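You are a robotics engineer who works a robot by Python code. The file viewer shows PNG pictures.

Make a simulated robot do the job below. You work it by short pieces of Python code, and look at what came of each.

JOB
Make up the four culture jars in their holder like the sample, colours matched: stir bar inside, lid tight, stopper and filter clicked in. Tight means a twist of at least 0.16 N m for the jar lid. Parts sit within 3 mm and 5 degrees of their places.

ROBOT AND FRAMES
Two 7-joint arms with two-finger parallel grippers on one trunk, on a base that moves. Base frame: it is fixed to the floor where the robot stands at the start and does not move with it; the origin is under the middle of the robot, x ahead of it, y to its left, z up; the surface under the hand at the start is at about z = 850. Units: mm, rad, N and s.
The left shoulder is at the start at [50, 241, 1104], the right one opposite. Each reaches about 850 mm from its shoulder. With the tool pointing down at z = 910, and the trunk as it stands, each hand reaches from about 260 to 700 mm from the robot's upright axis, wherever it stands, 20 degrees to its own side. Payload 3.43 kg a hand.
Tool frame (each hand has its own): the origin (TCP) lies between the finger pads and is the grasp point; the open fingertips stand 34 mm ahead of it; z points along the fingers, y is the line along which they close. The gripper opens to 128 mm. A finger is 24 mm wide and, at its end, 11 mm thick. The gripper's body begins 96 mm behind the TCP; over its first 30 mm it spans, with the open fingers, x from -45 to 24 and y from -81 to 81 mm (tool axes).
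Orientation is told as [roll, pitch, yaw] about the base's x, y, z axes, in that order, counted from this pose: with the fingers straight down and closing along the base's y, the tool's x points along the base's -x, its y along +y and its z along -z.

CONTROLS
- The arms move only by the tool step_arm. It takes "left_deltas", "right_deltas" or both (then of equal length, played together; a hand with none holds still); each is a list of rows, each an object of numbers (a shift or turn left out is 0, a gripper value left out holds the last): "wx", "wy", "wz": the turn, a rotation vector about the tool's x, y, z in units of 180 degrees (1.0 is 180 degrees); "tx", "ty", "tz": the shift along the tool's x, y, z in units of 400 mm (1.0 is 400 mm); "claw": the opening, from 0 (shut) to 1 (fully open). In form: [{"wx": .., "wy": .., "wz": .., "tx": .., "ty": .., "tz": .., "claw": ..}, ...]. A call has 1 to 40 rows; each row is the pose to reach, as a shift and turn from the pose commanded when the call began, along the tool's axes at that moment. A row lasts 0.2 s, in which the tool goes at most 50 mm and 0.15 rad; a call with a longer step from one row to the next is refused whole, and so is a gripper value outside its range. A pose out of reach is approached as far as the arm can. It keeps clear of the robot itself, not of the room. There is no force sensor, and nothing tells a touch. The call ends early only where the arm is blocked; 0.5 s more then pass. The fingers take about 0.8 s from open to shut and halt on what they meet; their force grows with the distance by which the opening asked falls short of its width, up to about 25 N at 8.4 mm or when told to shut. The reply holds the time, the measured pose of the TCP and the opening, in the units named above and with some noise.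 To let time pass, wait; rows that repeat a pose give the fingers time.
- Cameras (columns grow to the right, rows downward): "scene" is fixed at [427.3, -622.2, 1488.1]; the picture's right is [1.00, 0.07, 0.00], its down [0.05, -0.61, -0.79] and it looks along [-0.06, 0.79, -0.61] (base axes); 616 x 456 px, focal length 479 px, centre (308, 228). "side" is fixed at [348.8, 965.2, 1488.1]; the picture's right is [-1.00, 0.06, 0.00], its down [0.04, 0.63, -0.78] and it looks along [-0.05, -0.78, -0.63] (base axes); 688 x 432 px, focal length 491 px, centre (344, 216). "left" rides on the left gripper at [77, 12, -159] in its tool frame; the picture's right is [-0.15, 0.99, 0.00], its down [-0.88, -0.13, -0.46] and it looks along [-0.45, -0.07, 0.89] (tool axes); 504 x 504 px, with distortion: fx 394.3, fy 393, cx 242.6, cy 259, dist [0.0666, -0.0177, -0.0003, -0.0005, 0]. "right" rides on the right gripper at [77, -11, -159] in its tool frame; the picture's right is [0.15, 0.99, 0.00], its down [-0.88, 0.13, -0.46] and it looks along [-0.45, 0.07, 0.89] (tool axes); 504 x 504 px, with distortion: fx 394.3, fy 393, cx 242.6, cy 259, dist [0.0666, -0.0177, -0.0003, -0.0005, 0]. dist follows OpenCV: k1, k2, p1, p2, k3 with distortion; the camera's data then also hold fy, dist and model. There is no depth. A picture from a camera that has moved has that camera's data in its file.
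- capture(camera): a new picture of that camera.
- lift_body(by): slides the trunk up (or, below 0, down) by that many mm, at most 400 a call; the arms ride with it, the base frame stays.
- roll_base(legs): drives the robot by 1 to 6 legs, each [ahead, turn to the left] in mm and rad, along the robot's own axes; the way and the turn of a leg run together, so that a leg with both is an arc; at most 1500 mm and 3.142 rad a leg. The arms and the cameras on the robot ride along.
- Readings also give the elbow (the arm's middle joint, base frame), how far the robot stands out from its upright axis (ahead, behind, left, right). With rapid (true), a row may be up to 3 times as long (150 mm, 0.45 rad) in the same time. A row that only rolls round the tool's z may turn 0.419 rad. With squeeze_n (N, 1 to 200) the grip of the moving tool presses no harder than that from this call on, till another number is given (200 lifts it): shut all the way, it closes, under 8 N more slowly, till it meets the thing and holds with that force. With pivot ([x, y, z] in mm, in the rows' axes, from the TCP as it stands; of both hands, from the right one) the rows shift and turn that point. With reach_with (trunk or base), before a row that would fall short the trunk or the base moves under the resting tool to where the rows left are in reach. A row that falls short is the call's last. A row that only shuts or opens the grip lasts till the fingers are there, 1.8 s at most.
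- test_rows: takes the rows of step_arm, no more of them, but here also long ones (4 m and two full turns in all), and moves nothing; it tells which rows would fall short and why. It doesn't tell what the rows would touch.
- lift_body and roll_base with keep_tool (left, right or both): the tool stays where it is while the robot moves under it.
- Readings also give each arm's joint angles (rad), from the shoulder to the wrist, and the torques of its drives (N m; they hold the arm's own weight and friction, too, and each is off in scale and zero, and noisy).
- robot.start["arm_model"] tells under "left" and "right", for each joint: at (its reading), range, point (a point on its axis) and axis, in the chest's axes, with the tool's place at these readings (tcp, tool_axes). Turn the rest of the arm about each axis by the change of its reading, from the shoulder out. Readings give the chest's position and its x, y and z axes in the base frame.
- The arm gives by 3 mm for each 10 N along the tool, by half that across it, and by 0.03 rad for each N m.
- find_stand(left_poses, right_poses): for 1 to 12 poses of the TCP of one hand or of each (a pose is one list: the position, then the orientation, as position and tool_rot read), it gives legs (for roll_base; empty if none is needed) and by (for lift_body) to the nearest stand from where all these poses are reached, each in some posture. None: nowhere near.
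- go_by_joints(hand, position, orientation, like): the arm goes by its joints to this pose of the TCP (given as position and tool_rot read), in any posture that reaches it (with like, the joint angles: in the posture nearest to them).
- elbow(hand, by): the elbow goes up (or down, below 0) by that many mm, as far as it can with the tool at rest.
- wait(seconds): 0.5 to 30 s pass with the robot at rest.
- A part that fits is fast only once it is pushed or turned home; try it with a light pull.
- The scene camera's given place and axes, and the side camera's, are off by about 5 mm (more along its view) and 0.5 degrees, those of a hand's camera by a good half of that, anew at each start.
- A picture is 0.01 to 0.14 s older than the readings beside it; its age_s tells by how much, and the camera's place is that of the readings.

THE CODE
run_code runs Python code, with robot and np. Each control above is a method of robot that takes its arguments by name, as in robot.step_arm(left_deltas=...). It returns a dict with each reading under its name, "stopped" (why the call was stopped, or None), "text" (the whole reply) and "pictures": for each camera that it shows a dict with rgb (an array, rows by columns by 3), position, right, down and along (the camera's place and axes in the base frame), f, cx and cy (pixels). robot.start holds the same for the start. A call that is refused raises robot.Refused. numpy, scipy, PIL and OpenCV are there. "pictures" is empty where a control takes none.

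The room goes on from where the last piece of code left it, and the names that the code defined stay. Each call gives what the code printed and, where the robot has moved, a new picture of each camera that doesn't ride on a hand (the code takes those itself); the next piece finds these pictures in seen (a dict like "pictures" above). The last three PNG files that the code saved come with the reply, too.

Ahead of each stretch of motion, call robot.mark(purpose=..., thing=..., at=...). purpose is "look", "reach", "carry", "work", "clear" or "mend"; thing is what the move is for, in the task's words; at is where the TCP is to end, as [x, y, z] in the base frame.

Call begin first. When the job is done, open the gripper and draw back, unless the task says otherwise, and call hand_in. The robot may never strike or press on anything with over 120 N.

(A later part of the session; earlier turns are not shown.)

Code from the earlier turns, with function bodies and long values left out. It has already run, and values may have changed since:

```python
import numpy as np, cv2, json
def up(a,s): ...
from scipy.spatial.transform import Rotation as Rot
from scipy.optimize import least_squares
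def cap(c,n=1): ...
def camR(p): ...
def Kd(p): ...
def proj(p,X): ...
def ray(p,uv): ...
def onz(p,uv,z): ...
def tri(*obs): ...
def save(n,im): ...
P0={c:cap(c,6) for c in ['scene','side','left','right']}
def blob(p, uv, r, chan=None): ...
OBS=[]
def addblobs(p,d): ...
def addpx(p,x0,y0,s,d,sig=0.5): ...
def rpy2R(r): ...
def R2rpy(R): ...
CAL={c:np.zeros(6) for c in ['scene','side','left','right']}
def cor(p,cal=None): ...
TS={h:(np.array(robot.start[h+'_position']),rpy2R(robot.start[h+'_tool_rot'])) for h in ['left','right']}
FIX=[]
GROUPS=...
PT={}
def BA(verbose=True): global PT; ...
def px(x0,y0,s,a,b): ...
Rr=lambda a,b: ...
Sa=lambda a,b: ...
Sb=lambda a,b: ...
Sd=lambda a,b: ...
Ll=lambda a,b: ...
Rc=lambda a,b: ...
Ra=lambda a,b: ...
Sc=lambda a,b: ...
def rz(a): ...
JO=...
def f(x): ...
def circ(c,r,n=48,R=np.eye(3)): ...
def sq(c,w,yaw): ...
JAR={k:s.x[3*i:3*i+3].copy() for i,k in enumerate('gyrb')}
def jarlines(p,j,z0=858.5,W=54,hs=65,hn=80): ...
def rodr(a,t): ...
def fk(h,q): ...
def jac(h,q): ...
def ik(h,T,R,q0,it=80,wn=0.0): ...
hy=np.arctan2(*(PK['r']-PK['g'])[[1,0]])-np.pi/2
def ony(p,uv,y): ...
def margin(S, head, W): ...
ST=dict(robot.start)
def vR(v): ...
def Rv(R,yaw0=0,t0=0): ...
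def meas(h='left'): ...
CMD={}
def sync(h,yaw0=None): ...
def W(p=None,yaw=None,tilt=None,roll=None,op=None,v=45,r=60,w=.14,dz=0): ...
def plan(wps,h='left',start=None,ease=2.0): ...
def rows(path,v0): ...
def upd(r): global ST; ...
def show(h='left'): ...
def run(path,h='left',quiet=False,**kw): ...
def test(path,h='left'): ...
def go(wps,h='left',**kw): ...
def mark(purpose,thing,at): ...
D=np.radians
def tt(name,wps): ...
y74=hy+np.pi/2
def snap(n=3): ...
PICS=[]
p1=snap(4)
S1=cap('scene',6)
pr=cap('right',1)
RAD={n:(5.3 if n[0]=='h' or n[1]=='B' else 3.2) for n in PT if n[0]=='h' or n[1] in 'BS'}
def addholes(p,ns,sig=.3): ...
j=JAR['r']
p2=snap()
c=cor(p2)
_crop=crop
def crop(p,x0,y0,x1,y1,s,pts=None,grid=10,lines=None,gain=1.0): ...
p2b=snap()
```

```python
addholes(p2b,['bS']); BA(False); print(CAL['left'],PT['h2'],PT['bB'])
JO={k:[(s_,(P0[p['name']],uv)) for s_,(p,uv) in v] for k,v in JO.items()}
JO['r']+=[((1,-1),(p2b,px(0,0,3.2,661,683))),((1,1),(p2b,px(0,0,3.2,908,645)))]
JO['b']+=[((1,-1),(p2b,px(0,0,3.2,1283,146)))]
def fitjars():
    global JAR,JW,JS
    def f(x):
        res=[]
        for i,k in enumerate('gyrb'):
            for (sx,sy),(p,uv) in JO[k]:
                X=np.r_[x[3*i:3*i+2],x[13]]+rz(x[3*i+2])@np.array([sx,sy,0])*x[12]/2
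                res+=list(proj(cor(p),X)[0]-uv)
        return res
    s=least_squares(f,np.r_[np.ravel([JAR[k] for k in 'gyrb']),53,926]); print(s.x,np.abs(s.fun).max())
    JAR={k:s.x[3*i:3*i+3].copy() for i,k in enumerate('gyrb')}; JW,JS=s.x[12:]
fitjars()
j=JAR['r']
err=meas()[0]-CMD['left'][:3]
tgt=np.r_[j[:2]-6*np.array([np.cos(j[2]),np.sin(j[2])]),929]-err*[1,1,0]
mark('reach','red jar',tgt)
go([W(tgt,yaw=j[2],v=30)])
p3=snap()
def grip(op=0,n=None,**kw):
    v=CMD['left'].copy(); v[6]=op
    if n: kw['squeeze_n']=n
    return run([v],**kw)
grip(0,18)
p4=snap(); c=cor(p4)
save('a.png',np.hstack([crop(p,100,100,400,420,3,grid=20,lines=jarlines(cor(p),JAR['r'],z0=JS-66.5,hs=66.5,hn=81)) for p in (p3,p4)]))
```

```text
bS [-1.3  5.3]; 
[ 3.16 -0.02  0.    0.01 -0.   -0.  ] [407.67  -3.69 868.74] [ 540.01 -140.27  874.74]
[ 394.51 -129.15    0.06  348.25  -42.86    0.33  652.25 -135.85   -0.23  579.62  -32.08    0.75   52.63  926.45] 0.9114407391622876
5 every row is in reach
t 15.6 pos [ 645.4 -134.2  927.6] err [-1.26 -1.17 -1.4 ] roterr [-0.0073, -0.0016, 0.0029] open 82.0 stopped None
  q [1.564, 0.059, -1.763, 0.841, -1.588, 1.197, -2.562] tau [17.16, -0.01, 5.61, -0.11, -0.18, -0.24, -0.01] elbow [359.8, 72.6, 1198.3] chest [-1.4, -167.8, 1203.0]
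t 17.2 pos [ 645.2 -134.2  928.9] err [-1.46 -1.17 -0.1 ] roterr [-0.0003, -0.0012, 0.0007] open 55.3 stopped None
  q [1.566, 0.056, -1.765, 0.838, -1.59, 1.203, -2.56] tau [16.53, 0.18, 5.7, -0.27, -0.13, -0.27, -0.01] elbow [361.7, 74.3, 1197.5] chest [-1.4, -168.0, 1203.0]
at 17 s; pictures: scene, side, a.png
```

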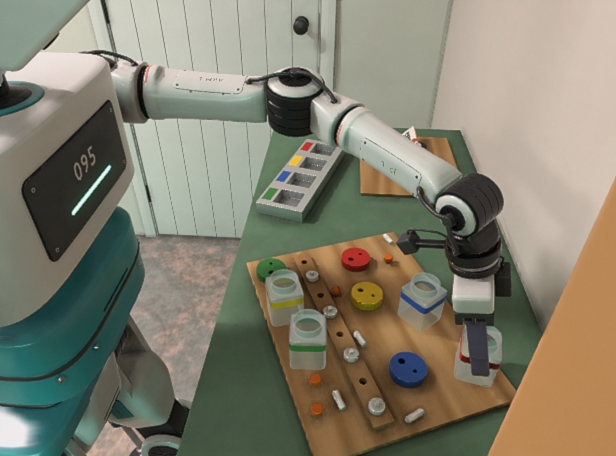

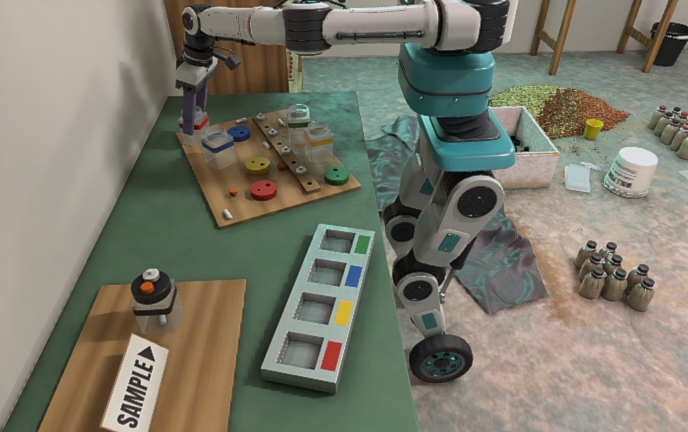

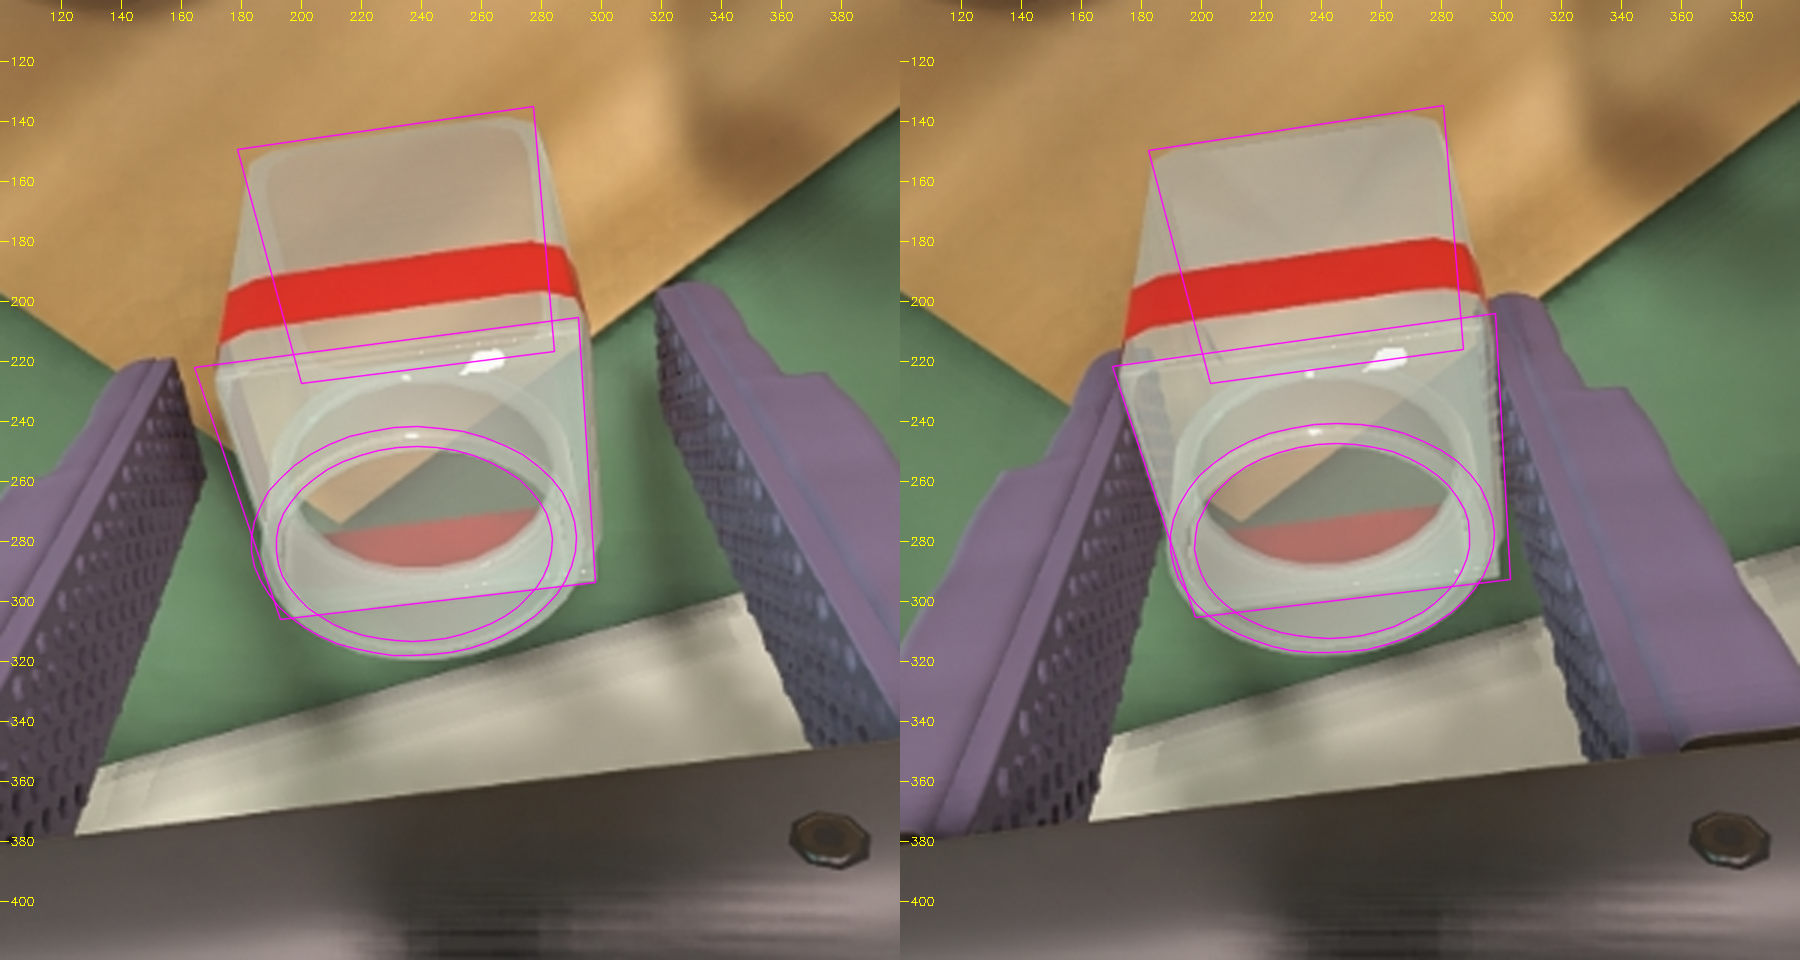

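```python
def u2(a): return np.array([np.cos(a),np.sin(a)])
pk=np.mean([PT['r%d'%i] for i in range(4)],0); print(pk)
tgt=np.r_[pk[:2]-7*u2(y74),966]
mark('carry','red jar',[*tgt[:2],926])
v=CMD['left']
go([W([v[0]-5,v[1],1040],r=55),W([*tgt[:2],1030],yaw=y74,r=50),W(tgt,v=30)])
p5=snap(); c=cor(p5)
save('a.png',crop(p5,0,0,504,380,3.4,grid=20,pts=proj(c,list(PT.values()))))
D2=cap('side',4)
save('b.png',crop(D2,240,260,370,400,8))
```

```text
[385.47 523.14 879.46]
22 every row is in reach
t 22.1 pos [384.7 515.1 964.5] err [ 1.13 -1.31 -1.5 ] roterr [-0.0008, 0.0002, 0.003] open 55.3 stopped None
  q [1.778, 1.536, -1.829, 1.356, -1.791, 1.412, -2.005] tau [6.51, -2.95, 6.96, 0.13, -0.24, -0.16, -0.11] elbow [76.8, 380.7, 1207.3] chest [-0.7, -168.3, 1204.4]
at 22 s; pictures: scene, side, a.png, b.png
```

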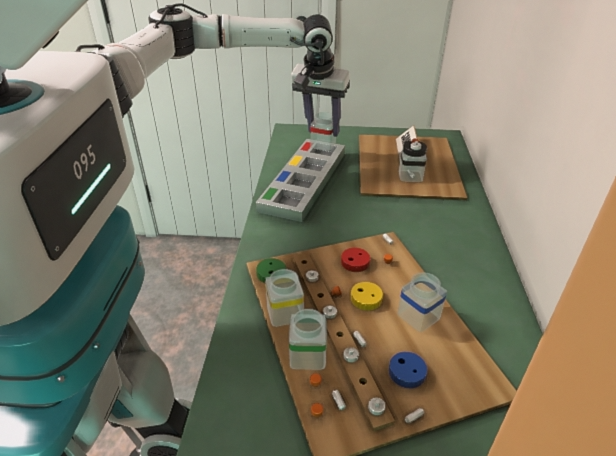

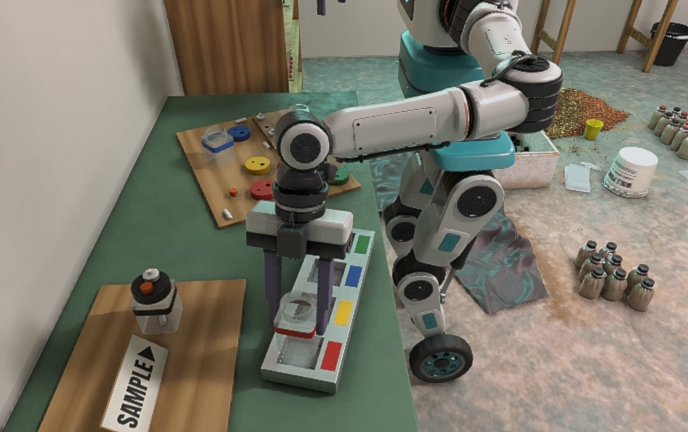

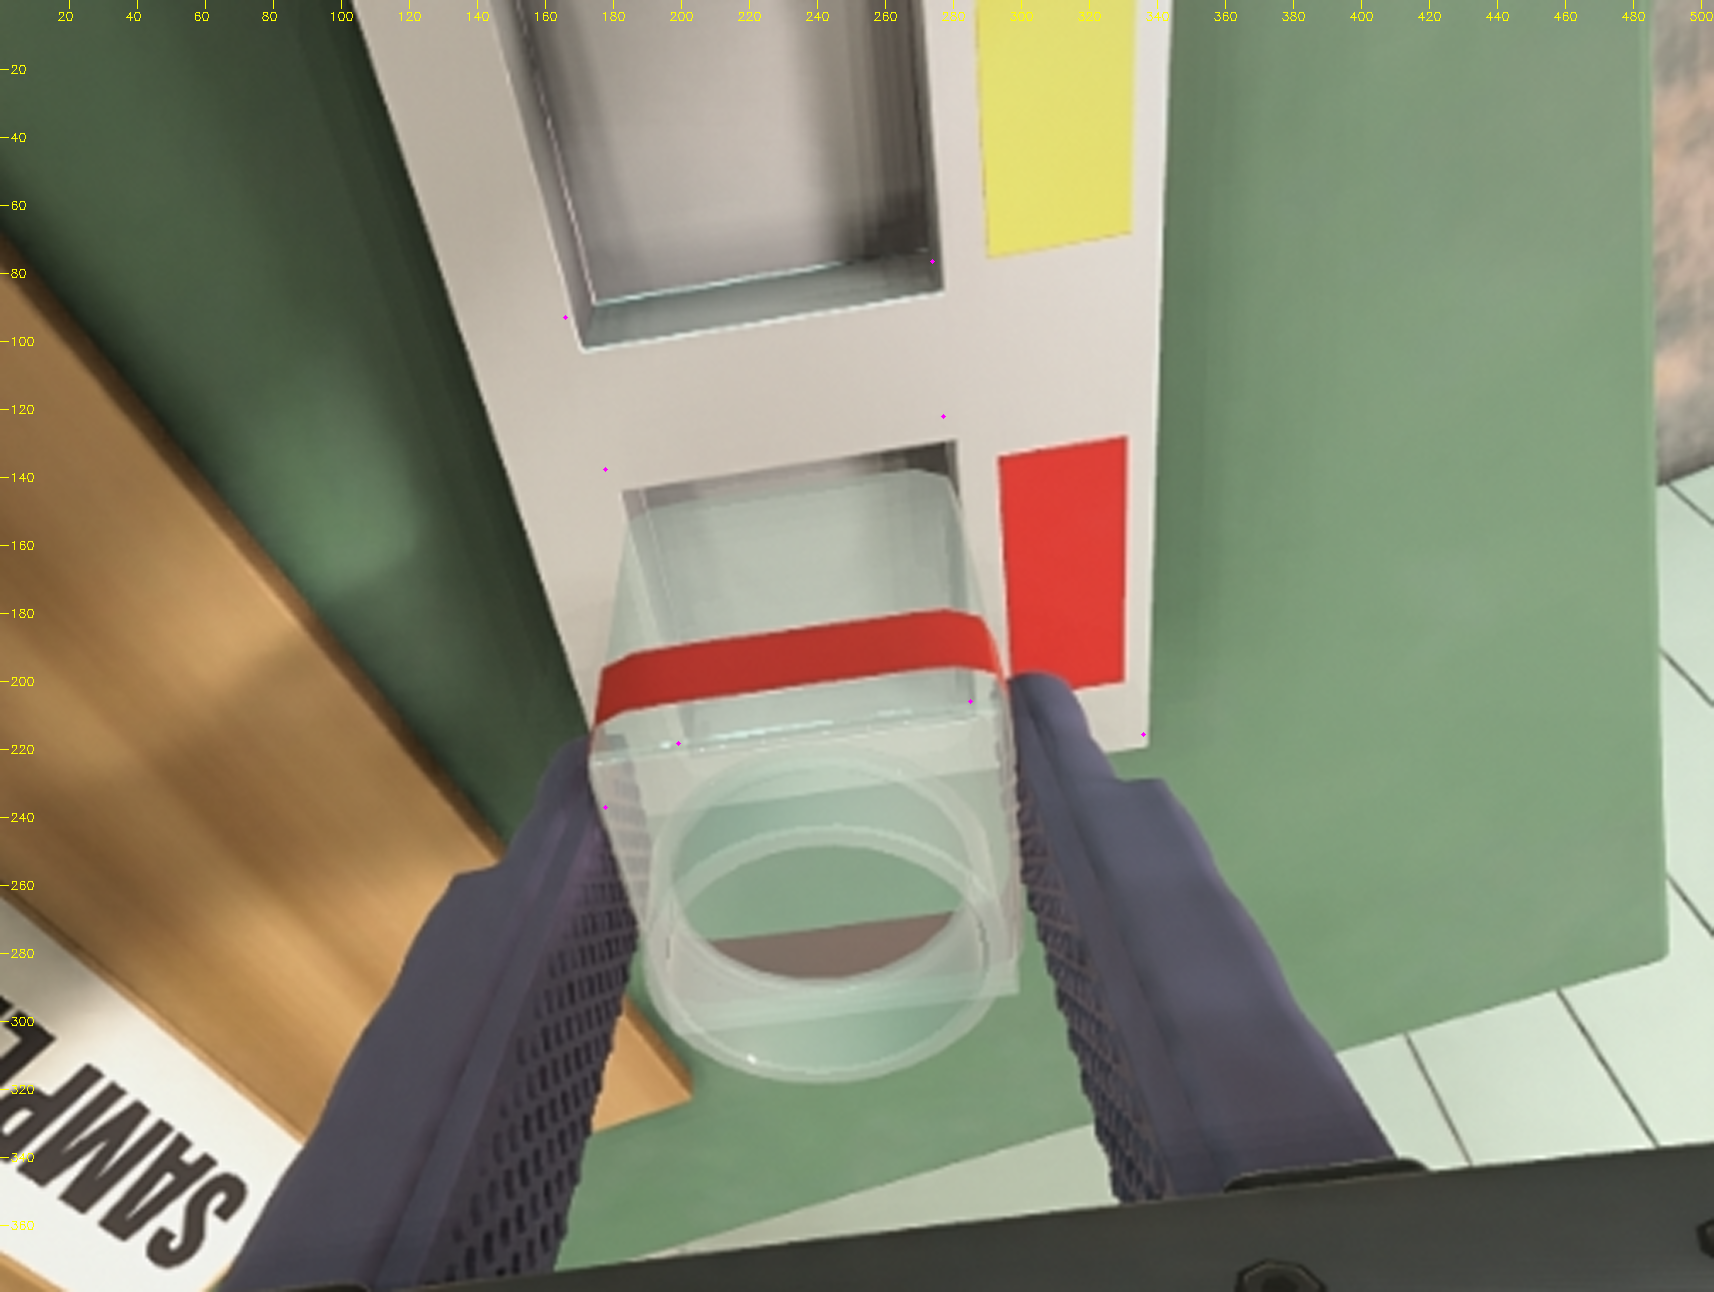

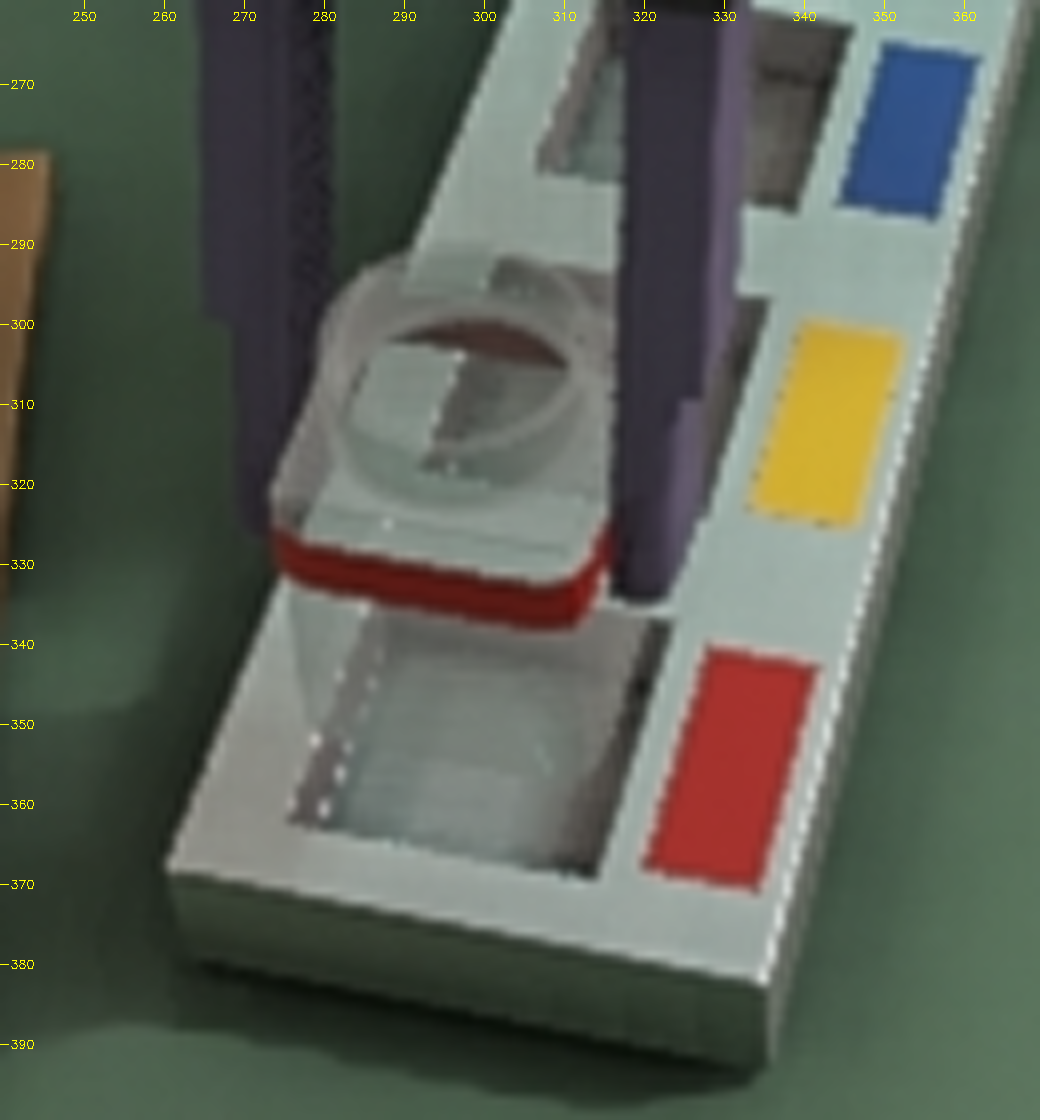

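```python
P0['left']['T'],P0['left']['R']=TS['left']
for p in [P0['left']]+PICS:
    print(p['R'].T@(p['position']-p['T']),np.round(Rot.from_matrix(p['R'].T@camR(p)).as_rotvec(),4).tolist(), (p['R'].T@(p['T']-p['cmd'][:3]) if 'cmd' in p else ''))
save('a.png',np.hstack([crop(p5,150,60,350,230,7)]))
save('b.png',np.hstack([crop(p2b,130,200,190,280,10),crop(p2b,300,180,360,260,10)]))
```

```text
[  77.93   10.68 -158.68] [-0.3471, -0.4042, 1.6818] 
[  77.28   11.75 -159.07] [-0.3479, -0.407, 1.6818] [0. 0. 0.]
[  76.84   11.2  -159.16] [-0.3483, -0.4063, 1.6824] [ 0.1  -1.49  0.7 ]
[  76.84   11.2  -159.16] [-0.3483, -0.4063, 1.6824] [ 0.1  -1.49  0.7 ]
[  75.77   12.36 -159.8 ] [-0.3485, -0.4061, 1.6837] [ 1.3  -1.41  1.11]
[  76.18    9.64 -159.17] [-0.3501, -0.4049, 1.6852] [ 1.14 -1.47 -0.21]
[  77.14   12.62 -158.46] [-0.3533, -0.4045, 1.6842] [ 1.31 -1.44  1.2 ]
at 22 s; pictures: a.png, b.png
```

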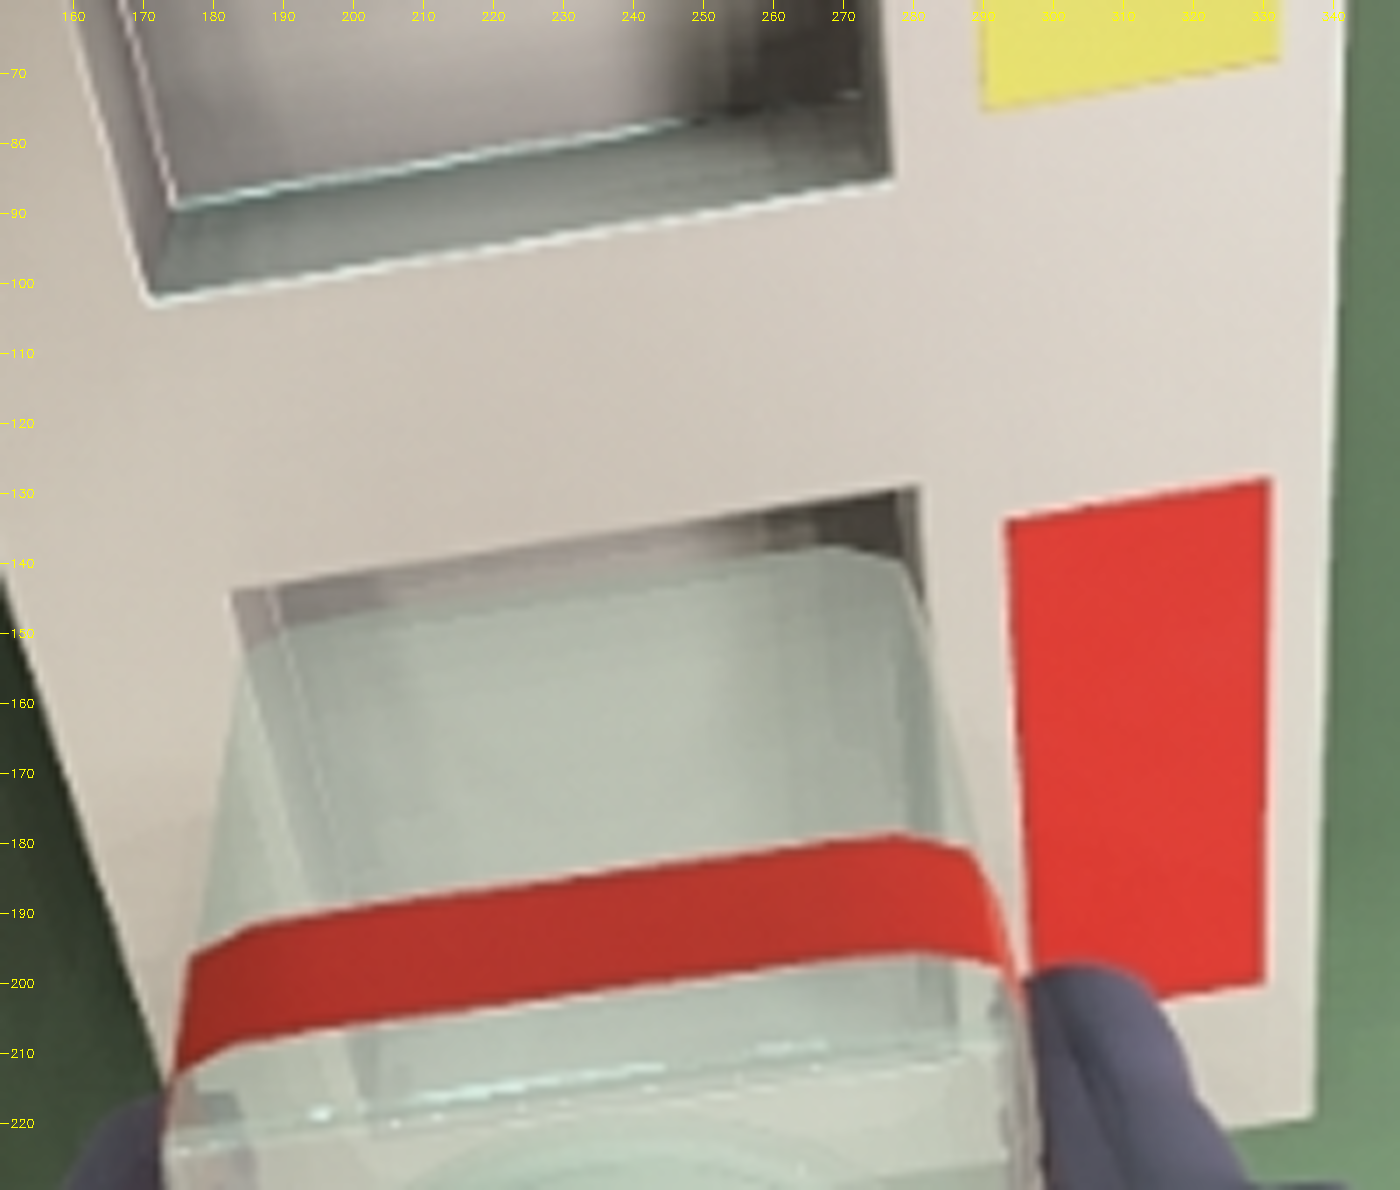

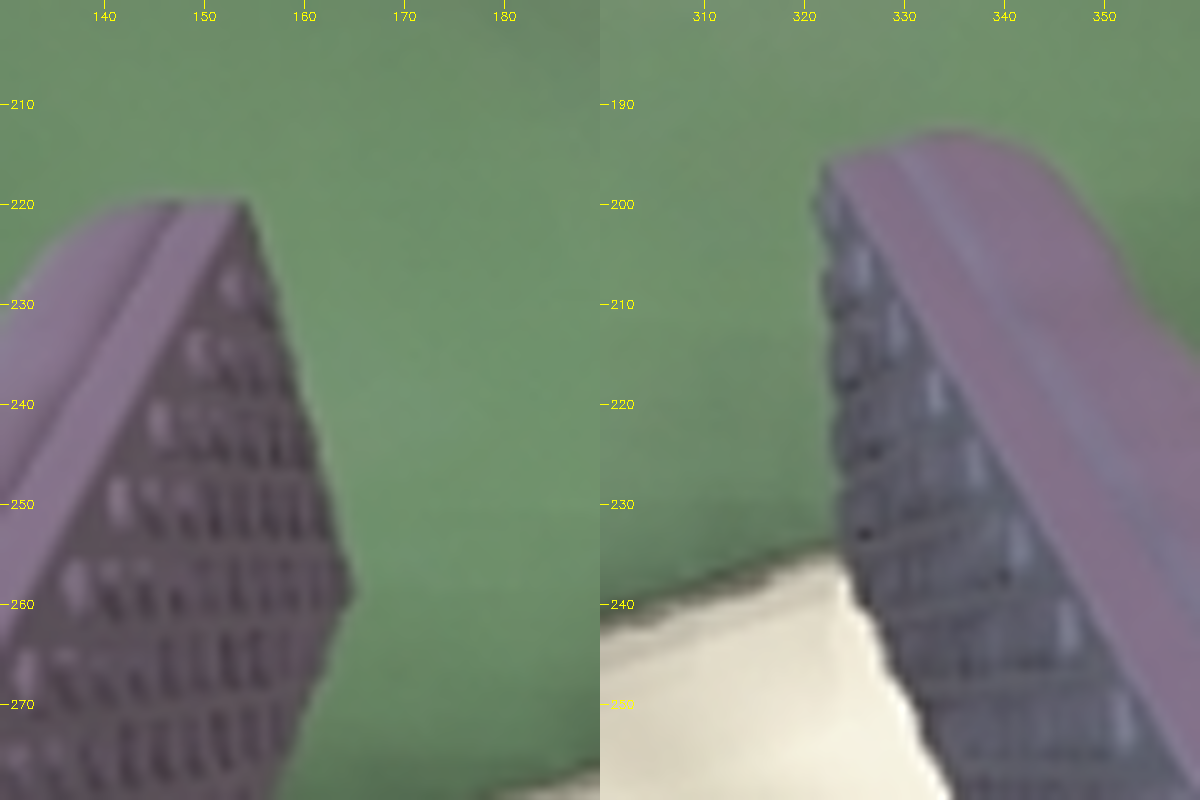

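```python
NT=np.array([77,11.5,-159.]); NR=Rot.from_rotvec([-0.3492,-0.4055,1.6833]).as_matrix()
def toolprior(p):
    R2=camR(p)@NR.T; T2=p['position']-R2@NT
    R=Rot.from_matrix([p['R'],R2]).mean().as_matrix(); return .6*p['T']+.4*T2,R
HE=np.r_[CAL['left']]
def mkcam(p,T,R,he=None):
    he=HE if he is None else he
    q=dict(p); Rc_=R@NR; q['position']=T+R@NT+Rc_@he[:3]; Rc_=Rc_@Rot.from_rotvec(he[3:]).as_matrix()
    q['right'],q['down'],q['along']=Rc_.T; return q
def toolpose(p,d=None):
    if 'T0' not in p: p['T0'],p['R0']=toolprior(p)
    d=p.get('d',np.zeros(6)) if d is None else d
    return p['T0']+d[:3],Rot.from_rotvec(d[3:]).as_matrix()@p['R0']
_cor=cor
def cor(p,cal=None): return mkcam(p,*toolpose(p)) if p['name']=='left' else _cor(p,cal)
def tcam(he=None): return mkcam(P0['left'],np.zeros(3),np.eye(3),he)   # the camera in the tool frame
# holder: cx,cy,z,yaw,pitch,pocket,xmin,xmax,half length,label x0,x1,label half length
HM=np.array([353,405,879.5,hy,81.5,57.3,-65,45,180,-58,-36,25])
def hpts(m):
    o={}; R=rz(m[3]); f=lambda x,y:np.array([m[0],m[1],m[2]])+R@[x,y,0]
    for i,k in enumerate('gbyr'):
        y=(i-1.5)*m[4]; h=m[5]/2
        for n,(a,b) in enumerate([(h,-h),(-h,-h),(-h,h),(h,h)]): o[k+str(n)]=f(a,y+b)
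        for n,(a,b) in enumerate([(m[10],-m[11]),(m[9],-m[11]),(m[9],m[11]),(m[10],m[11])]): o['L'+k+str(n)]=f(a,y+b)
        o['P'+k]=f(0,y)
    for n,(a,b) in enumerate([(m[7],-m[8]),(m[6],-m[8]),(m[6],m[8]),(m[7],m[8])]): o['H%d'%n]=f(a,b)
    return o
TIP=[((12,-64),(115,225)),((-12,-64),(127.7,263.5)),((12,64),(363.7,188.5)),((-12,64),(364,231.5)),((12,-41.1),(154.3,219.6)),((-12,-41.1),(165,258.3)),((12,41.1),(321.8,195.8))]
FIX=[f_ for f_ in FIX if f_[0]['name']!='left']
addpx(p5,150,60,7,dict(y3=(146,300),y2=(894,178),r0=(230,591),r1=(919,485),H2=(1314,1116),Lr0=(1004,520),Lr1=(1272,476),Lr2=(1265,983),Ly3=(981,111),Ly2=(1281,59)),0.4)
addpx(P0['side'],250,210,8,dict(Lr0=(627,1044),Lr1=(740,1066),Lr2=(678,1293),Lr3=(561,1268),Lg0=(875,200),Lg1=(966,212),Lg2=(925,356),Lg3=(833,341)),0.5)
FW=12.
def BA(verbose=True):
    global HM,HE,FW
    hn=set(hpts(HM)); names=sorted({o[1] for o in OBS}-hn); cams=['scene','side','right']
    pics={}
    for o in OBS: pics.setdefault(id(o[0]),[]).append(o)
    hp=[os[0][0] for os in pics.values() if os[0][0]['name']=='left']
    for n in names:
        if n not in PT:
            o=[(cor(q[0]),q[2]) for q in OBS if q[1]==n]; PT[n]=tri(*o)[0]
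    x0=np.r_[np.concatenate([CAL[c] for c in cams]),HE,HM,FW,np.ravel([p.get('d',np.zeros(6)) for p in hp]),np.ravel([PT[n] for n in names])]
    k=37+6*len(hp); s6=np.array([1,1,1,.002,.002,.002])
    def un(x): return {c:x[6*i:6*i+6] for i,c in enumerate(cams)},x[18:24],x[24:36],x[36],{id(p):x[37+6*i:43+6*i] for i,p in enumerate(hp)},dict(zip(names,x[k:].reshape(-1,3)))
    def f(x):
        cal,he,hm,fw,ds,X=un(x); X.update(hpts(hm)); res=[]
        for key,os in pics.items():
            p=os[0][0]; c=mkcam(p,*toolpose(p,ds[key]),he) if key in ds else _cor(p,cal)
            res.append(((proj(c,[X[o[1]] for o in os])-[o[2] for o in os])/np.array([o[3] for o in os])[:,None]).ravel())
        for p,Xf,uv,s in FIX: res.append((proj(_cor(p,cal),Xf)[0]-uv)/(s*1.5))
        res.append(((proj(tcam(he),[[t[0]/12*fw,t[1],34] for t,_ in TIP])-[u for _,u in TIP])/.5).ravel())
        for c in cams: res.append(cal[c]/(np.array([5,5,10,.008,.008,.008]) if c!='right' else np.array([3,3,4,.005,.005,.005])))
        res.append(he/np.array([3,3,4,.005,.005,.005]))
        for d in ds.values(): res.append(d/np.array([.45,.45,.45,.0015,.0015,.0015]))
        for g in GROUPS[:3]:
            z=np.array([X[n][2] for n in g if n in X]); res.append((z-z.mean())/.15)
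        return np.concatenate(res)
    s=least_squares(f,x0,x_scale=np.r_[np.tile(s6,4),[1,1,1,.002],np.ones(9),np.tile(s6,len(hp)),np.ones(3*len(names))],loss='soft_l1',f_scale=2,max_nfev=25)
    cal,HE,HM,FW,ds,X=un(s.x); CAL.update(cal); PT.update(X); PT.update(hpts(HM))
    for p in hp: p['d']=ds[id(p)]
    print('rms',np.sqrt(np.mean(s.fun**2)),'HE',HE[:3],np.degrees(HE[3:]),'FW',FW,'HM',HM,np.degrees(HM[3]))
    if verbose:
        cov=np.linalg.inv(s.jac.T@s.jac); sd=np.sqrt(np.diag(cov)); print('sd HE',sd[18:21],np.degrees(sd[21:24]),'HM',sd[24:36])
        for c in cams: print(c,CAL[c][:3],np.degrees(CAL[c][3:]))
        for os in pics.values():
            p=os[0][0]; e=proj(cor(p),[PT[o[1]] for o in os])-[o[2] for o in os]; print(p['name'],len(os),e.mean(0),e.std(0),p['d']*[1,1,1,1e3,1e3,1e3] if 'd' in p else '')
        print(np.round(proj(tcam(),[[t[0]/12*FW,t[1],34] for t,_ in TIP])-[u for _,u in TIP],1).tolist())
BA(); fitjars()
print({n:PT[n] for n in ['h1','h4','bB','C0','Pr','Pg']})
```

```text
rms 0.8595137954881018 HE [ 1.13 -2.26  0.48] [0.05 0.07 0.13] FW 11.543990970336223 HM [353.41 408.51 876.79  -0.28  82.25  57.95 -63.12  47.66 165.34 -57.99 -35.86  25.08] -15.805188311112179
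sd HE [0.48 0.5  0.43] [0.13 0.11 0.07] HM [0.44 0.56 0.98 0.   0.25 0.22 0.37 0.57 0.55 0.27 0.22 0.13]
scene [ 1.98 -0.89 11.44] [ 0.46  0.17 -0.18]
side [ 0.32  3.14 -4.91] [-0.23 -0.09  0.06]
right [-1.28  3.17  3.01] [-0.06 -0.25 -0.33]
right 13 [-0.01  0.  ] [0.04 0.04] 
scene 28 [-0.02 -0.03] [0.2  0.16] 
side 41 [-0.    0.01] [0.15 0.15] 
left 3 [0.07 0.08] [0.07 0.13] [ 0.24  0.28 -0.03  0.91 -0.76  0.26]
left 9 [-0.01  0.  ] [0.08 0.09] [-0.18 -0.06  0.23 -0.82  0.65  0.46]
scene 5 [-0.07  0.02] [0.29 0.26] 
left 1 [ 0.01 -0.06] [0. 0.] [-0.27  0.14 -0.06  0.24  0.36 -0.2 ]
left 10 [-0.01  0.  ] [0.23 0.19] [ 0.11 -0.33 -0.01  0.07 -0.2   0.03]
[[-0.5, -0.1], [-0.6, 0.3], [0.0, 0.6], [0.1, -0.1], [3.5, -0.7], [3.4, -0.1], [-4.5, 0.2]]
[ 394.24 -128.44    0.06  348.09  -41.58    0.33  652.31 -135.95   -0.23  579.76  -31.57    0.75   52.78  923.65] 0.8175129053983028
{'h1': array([371.47,  84.48, 865.79]), 'h4': array([ 480.3 , -176.37,  865.78]), 'bB': array([ 539.8 , -139.89,  871.73]), 'C0': array([552.15, 208.85, 854.84]), 'Pr': array([387.01, 527.22, 876.79]), 'Pg': array([319.8 , 289.8 , 876.79])}
at 22 s; pictures: none, as the robot has not moved
```

```python
TIP=TIP[:4]+[((t[0],np.sign(t[1])*43.15),u) for t,u in TIP[4:]]
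BA(); fitjars()
print({n:PT[n] for n in ['h1','h4','bB','C0','Pr','Pg']})
c=cor(p5); T,R=toolpose(p5); T4,R4=toolpose(p4); print(T,T4,p5['cmd'],p4['cmd'])
# jar in the hand, drawn at its place in p5
def jarmodel(W=55.4,hb=(46,56),hs=66.5,hn=81.5):
    return [sq([0,0,0],W,0),sq([0,0,hb[0]],W+.4,0),sq([0,0,hb[1]],W+.4,0),sq([0,0,hs],53,0),circ([0,0,hn],23.5),circ([0,0,hn],20.5)]
zb=JS-66.5; j=JAR['r']
RJ=R4.T@rz(j[2]); TJ=R4.T@(np.r_[j[:2],zb]-T4); print(TJ,T+R@TJ,Rot.from_matrix(R@RJ).as_euler('xyz',degrees=True))
save('a.png',crop(p5,150,100,340,330,6,lines=[proj(tcam(),TJ+L@RJ.T) for L in jarmodel()]+[proj(c,[PT['r%d'%i] for i in (0,1,2,3,0)])]))
save('b.png',crop(p4,150,100,340,330,6,lines=[proj(tcam(),TJ+L@RJ.T) for L in jarmodel()]))
```

```text
rms 0.3891438855635867 HE [ 0.95 -2.22 -0.14] [0.04 0.08 0.12] FW 11.523028092229497 HM [353.36 408.16 877.44  -0.28  82.19  57.9  -63.08  47.6  165.22 -57.95 -35.83  25.06] -15.805541426733843
sd HE [0.45 0.5  0.35] [0.13 0.11 0.07] HM [0.43 0.53 0.94 0.   0.25 0.22 0.37 0.56 0.55 0.27 0.22 0.13]
scene [ 1.79 -1.29 11.7 ] [ 0.47  0.18 -0.18]
side [ 0.16  2.69 -4.32] [-0.22 -0.08  0.05]
right [-1.35  3.2   2.72] [-0.06 -0.23 -0.32]
right 13 [-0.01  0.  ] [0.04 0.04] 
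scene 28 [-0.02 -0.03] [0.2  0.16] 
side 41 [-0.    0.01] [0.15 0.15] 
left 3 [0.07 0.08] [0.06 0.13] [ 0.23  0.26 -0.02  0.83 -0.71  0.22]
left 9 [-0.01  0.  ] [0.07 0.07] [-0.17 -0.09  0.17 -0.76  0.67  0.24]
scene 5 [-0.07  0.02] [0.29 0.26] 
left 1 [ 0.03 -0.06] [0. 0.] [-0.19  0.19 -0.06  0.3   0.24 -0.22]
left 10 [-0.01  0.  ] [0.23 0.19] [ 0.07 -0.3  -0.01  0.1  -0.14 -0.09]
[[0.1, -0.1], [-0.0, 0.1], [-0.1, 0.8], [-0.1, -0.1], [0.2, -0.2], [0.2, 0.2], [-0.4, -0.3]]
[ 394.1  -128.4     0.06  347.99  -41.61    0.33  651.95 -135.89   -0.23  579.44  -31.6     0.75   52.72  924.3 ] 0.8154881236994242
{'h1': array([371.34,  84.4 , 866.47]), 'h4': array([ 480.08, -176.27,  866.46]), 'bB': array([ 539.55, -139.83,  872.41]), 'C0': array([551.92, 208.73, 855.5 ]), 'Pr': array([386.93, 526.78, 877.44]), 'Pg': array([319.78, 289.54, 877.44])}
[384.18 515.09 964.35] [ 645.34 -134.95  929.05] [383.57 516.41 966.     1.3   -0.26  -0.     0.  ] [ 646.66 -133.03  929.     -0.23   -0.26   -0.      0.  ]
[12.1   0.44 70.53] [385.36 521.6  893.1 ] [ 0.03  0.05 74.13]
at 22 s; pictures: a.png, b.png
```

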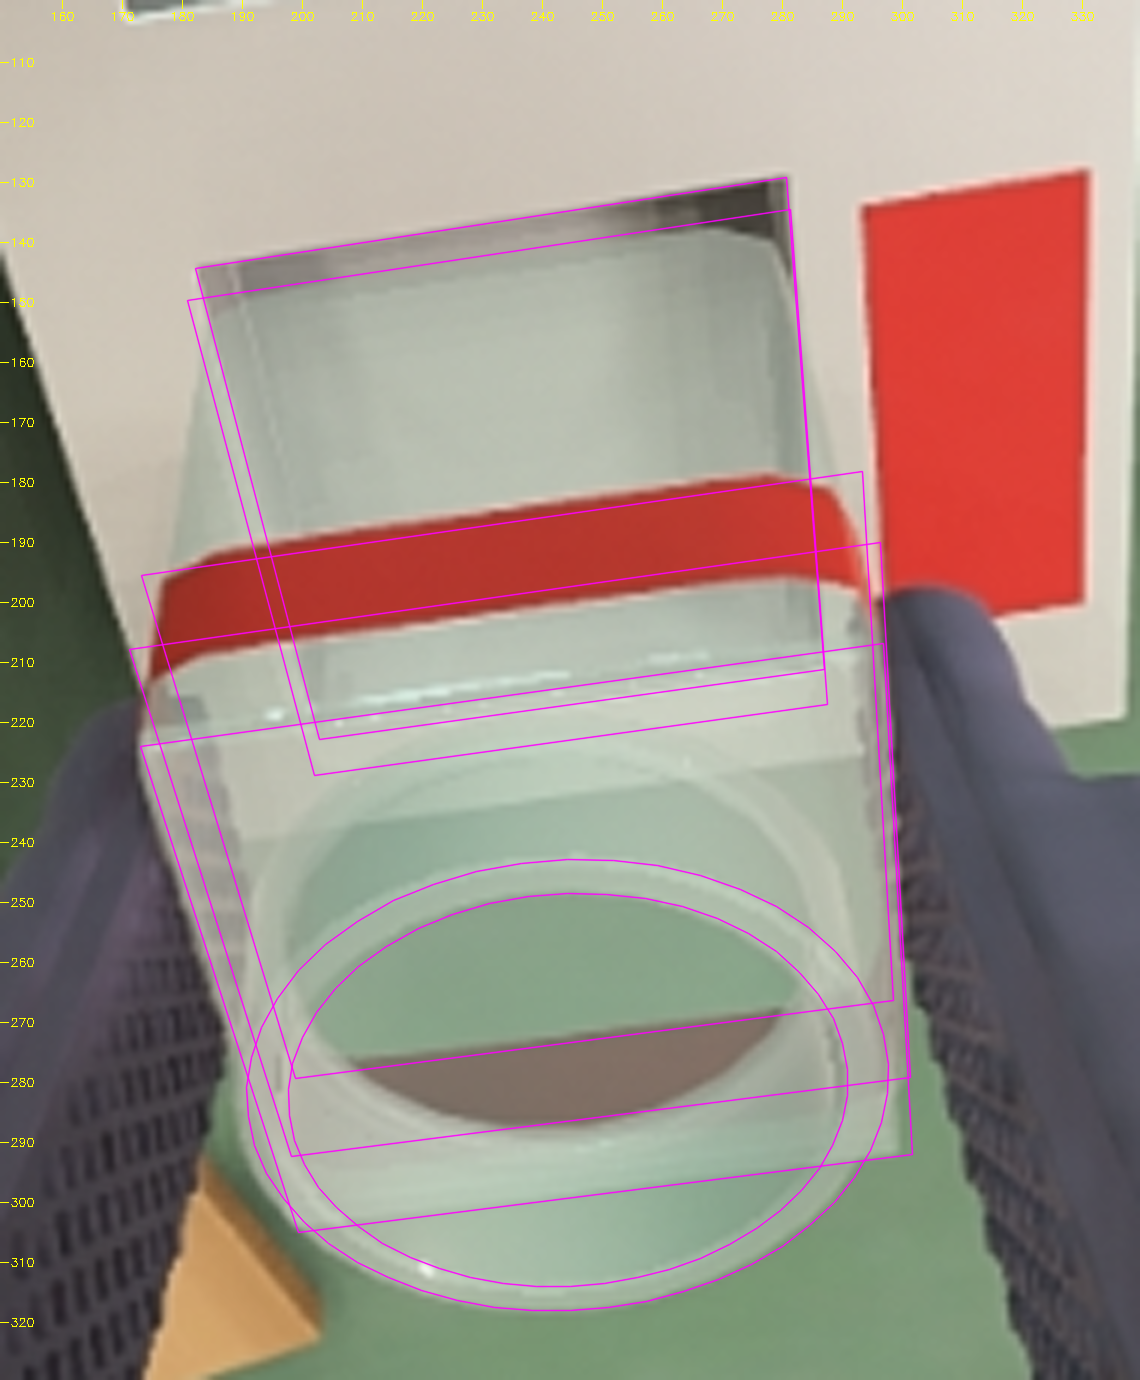

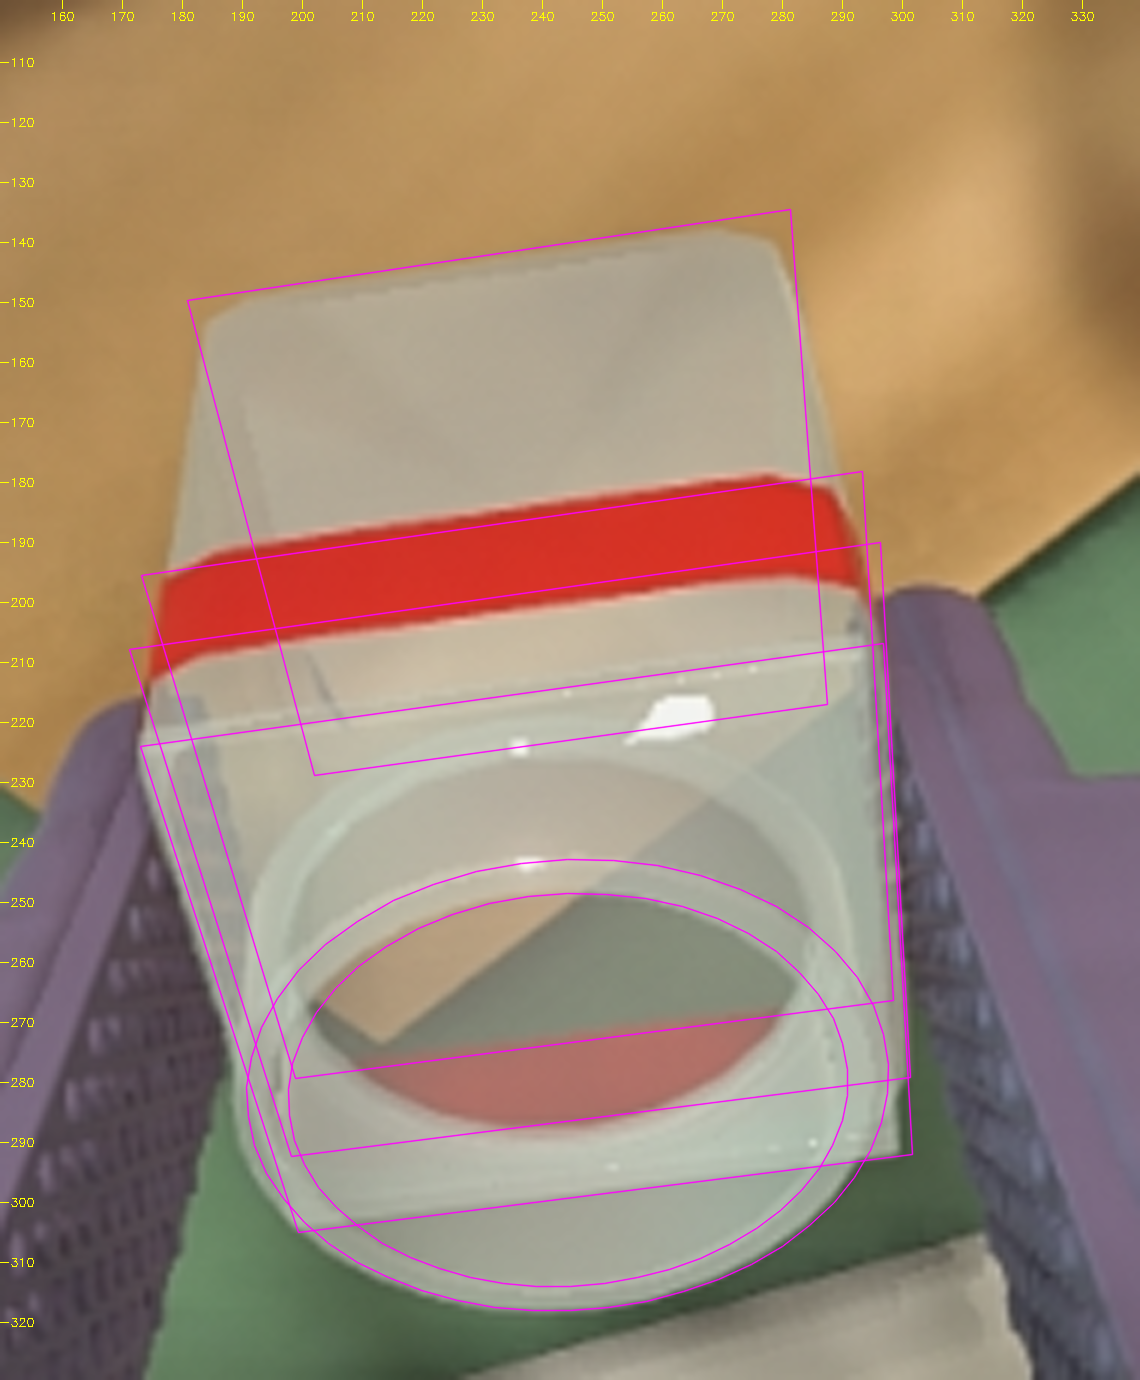

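```python
def zat(p,uv,xy):
    v=ray(p,uv)[0]; t=(np.array(xy)-p['position'][:2])@v[:2]/(v[:2]@v[:2]); return p['position']+t*v
print('floor',zat(c,px(150,60,7,177,210),PT['y3'][:2]),PT['y3'])
print('floor side',zat(cor(P0['side']),px(250,210,8,303,1047),PT['r0'][:2]),PT['r0'])
print('table',zat(cor(P0['side']),px(250,210,8,686,1466),PT['H2'][:2]),zat(cor(P0['scene']),px(245,125,12,686,1163),PT['H0'][:2]))
TJ[1]=0; Jc=T+R@TJ; d=PT['Pr'][:2]-Jc[:2]; print(d)
v=CMD['left'].copy(); xy=v[:2]+d
go([W([*xy,958],v=8,r=3),W([*xy,938],v=7)])
p6=snap(); c6=cor(p6)
save('a.png',crop(p6,100,50,400,350,4.5,lines=[proj(tcam(),TJ+L@RJ.T) for L in jarmodel()[3:]]+[proj(c6,[PT['r%d'%i] for i in (0,1,2,3,0)])]))
```

```text
floor [399.9  468.04 857.7 ] [400.29 467.67 877.44]
floor side [408.64 491.26 853.46] [406.91 491.04 877.44]
table [338.23 584.3  850.59] [354.23 236.23 850.3 ]
[1.15 5.3 ]
7 every row is in reach
t 23.8 pos [384.8 521.4 936.5] err [ 0.08 -0.31 -1.5 ] roterr [-0.0008, 0.0002, 0.003] open 55.3 stopped None
  q [1.717, 1.518, -1.859, 1.319, -1.766, 1.321, -2.007] tau [6.37, -2.23, 7.33, -0.32, -0.3, -0.2, -0.03] elbow [82.8, 381.8, 1205.8] chest [-0.7, -168.3, 1204.4]
at 24 s; pictures: scene, side, a.png
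```

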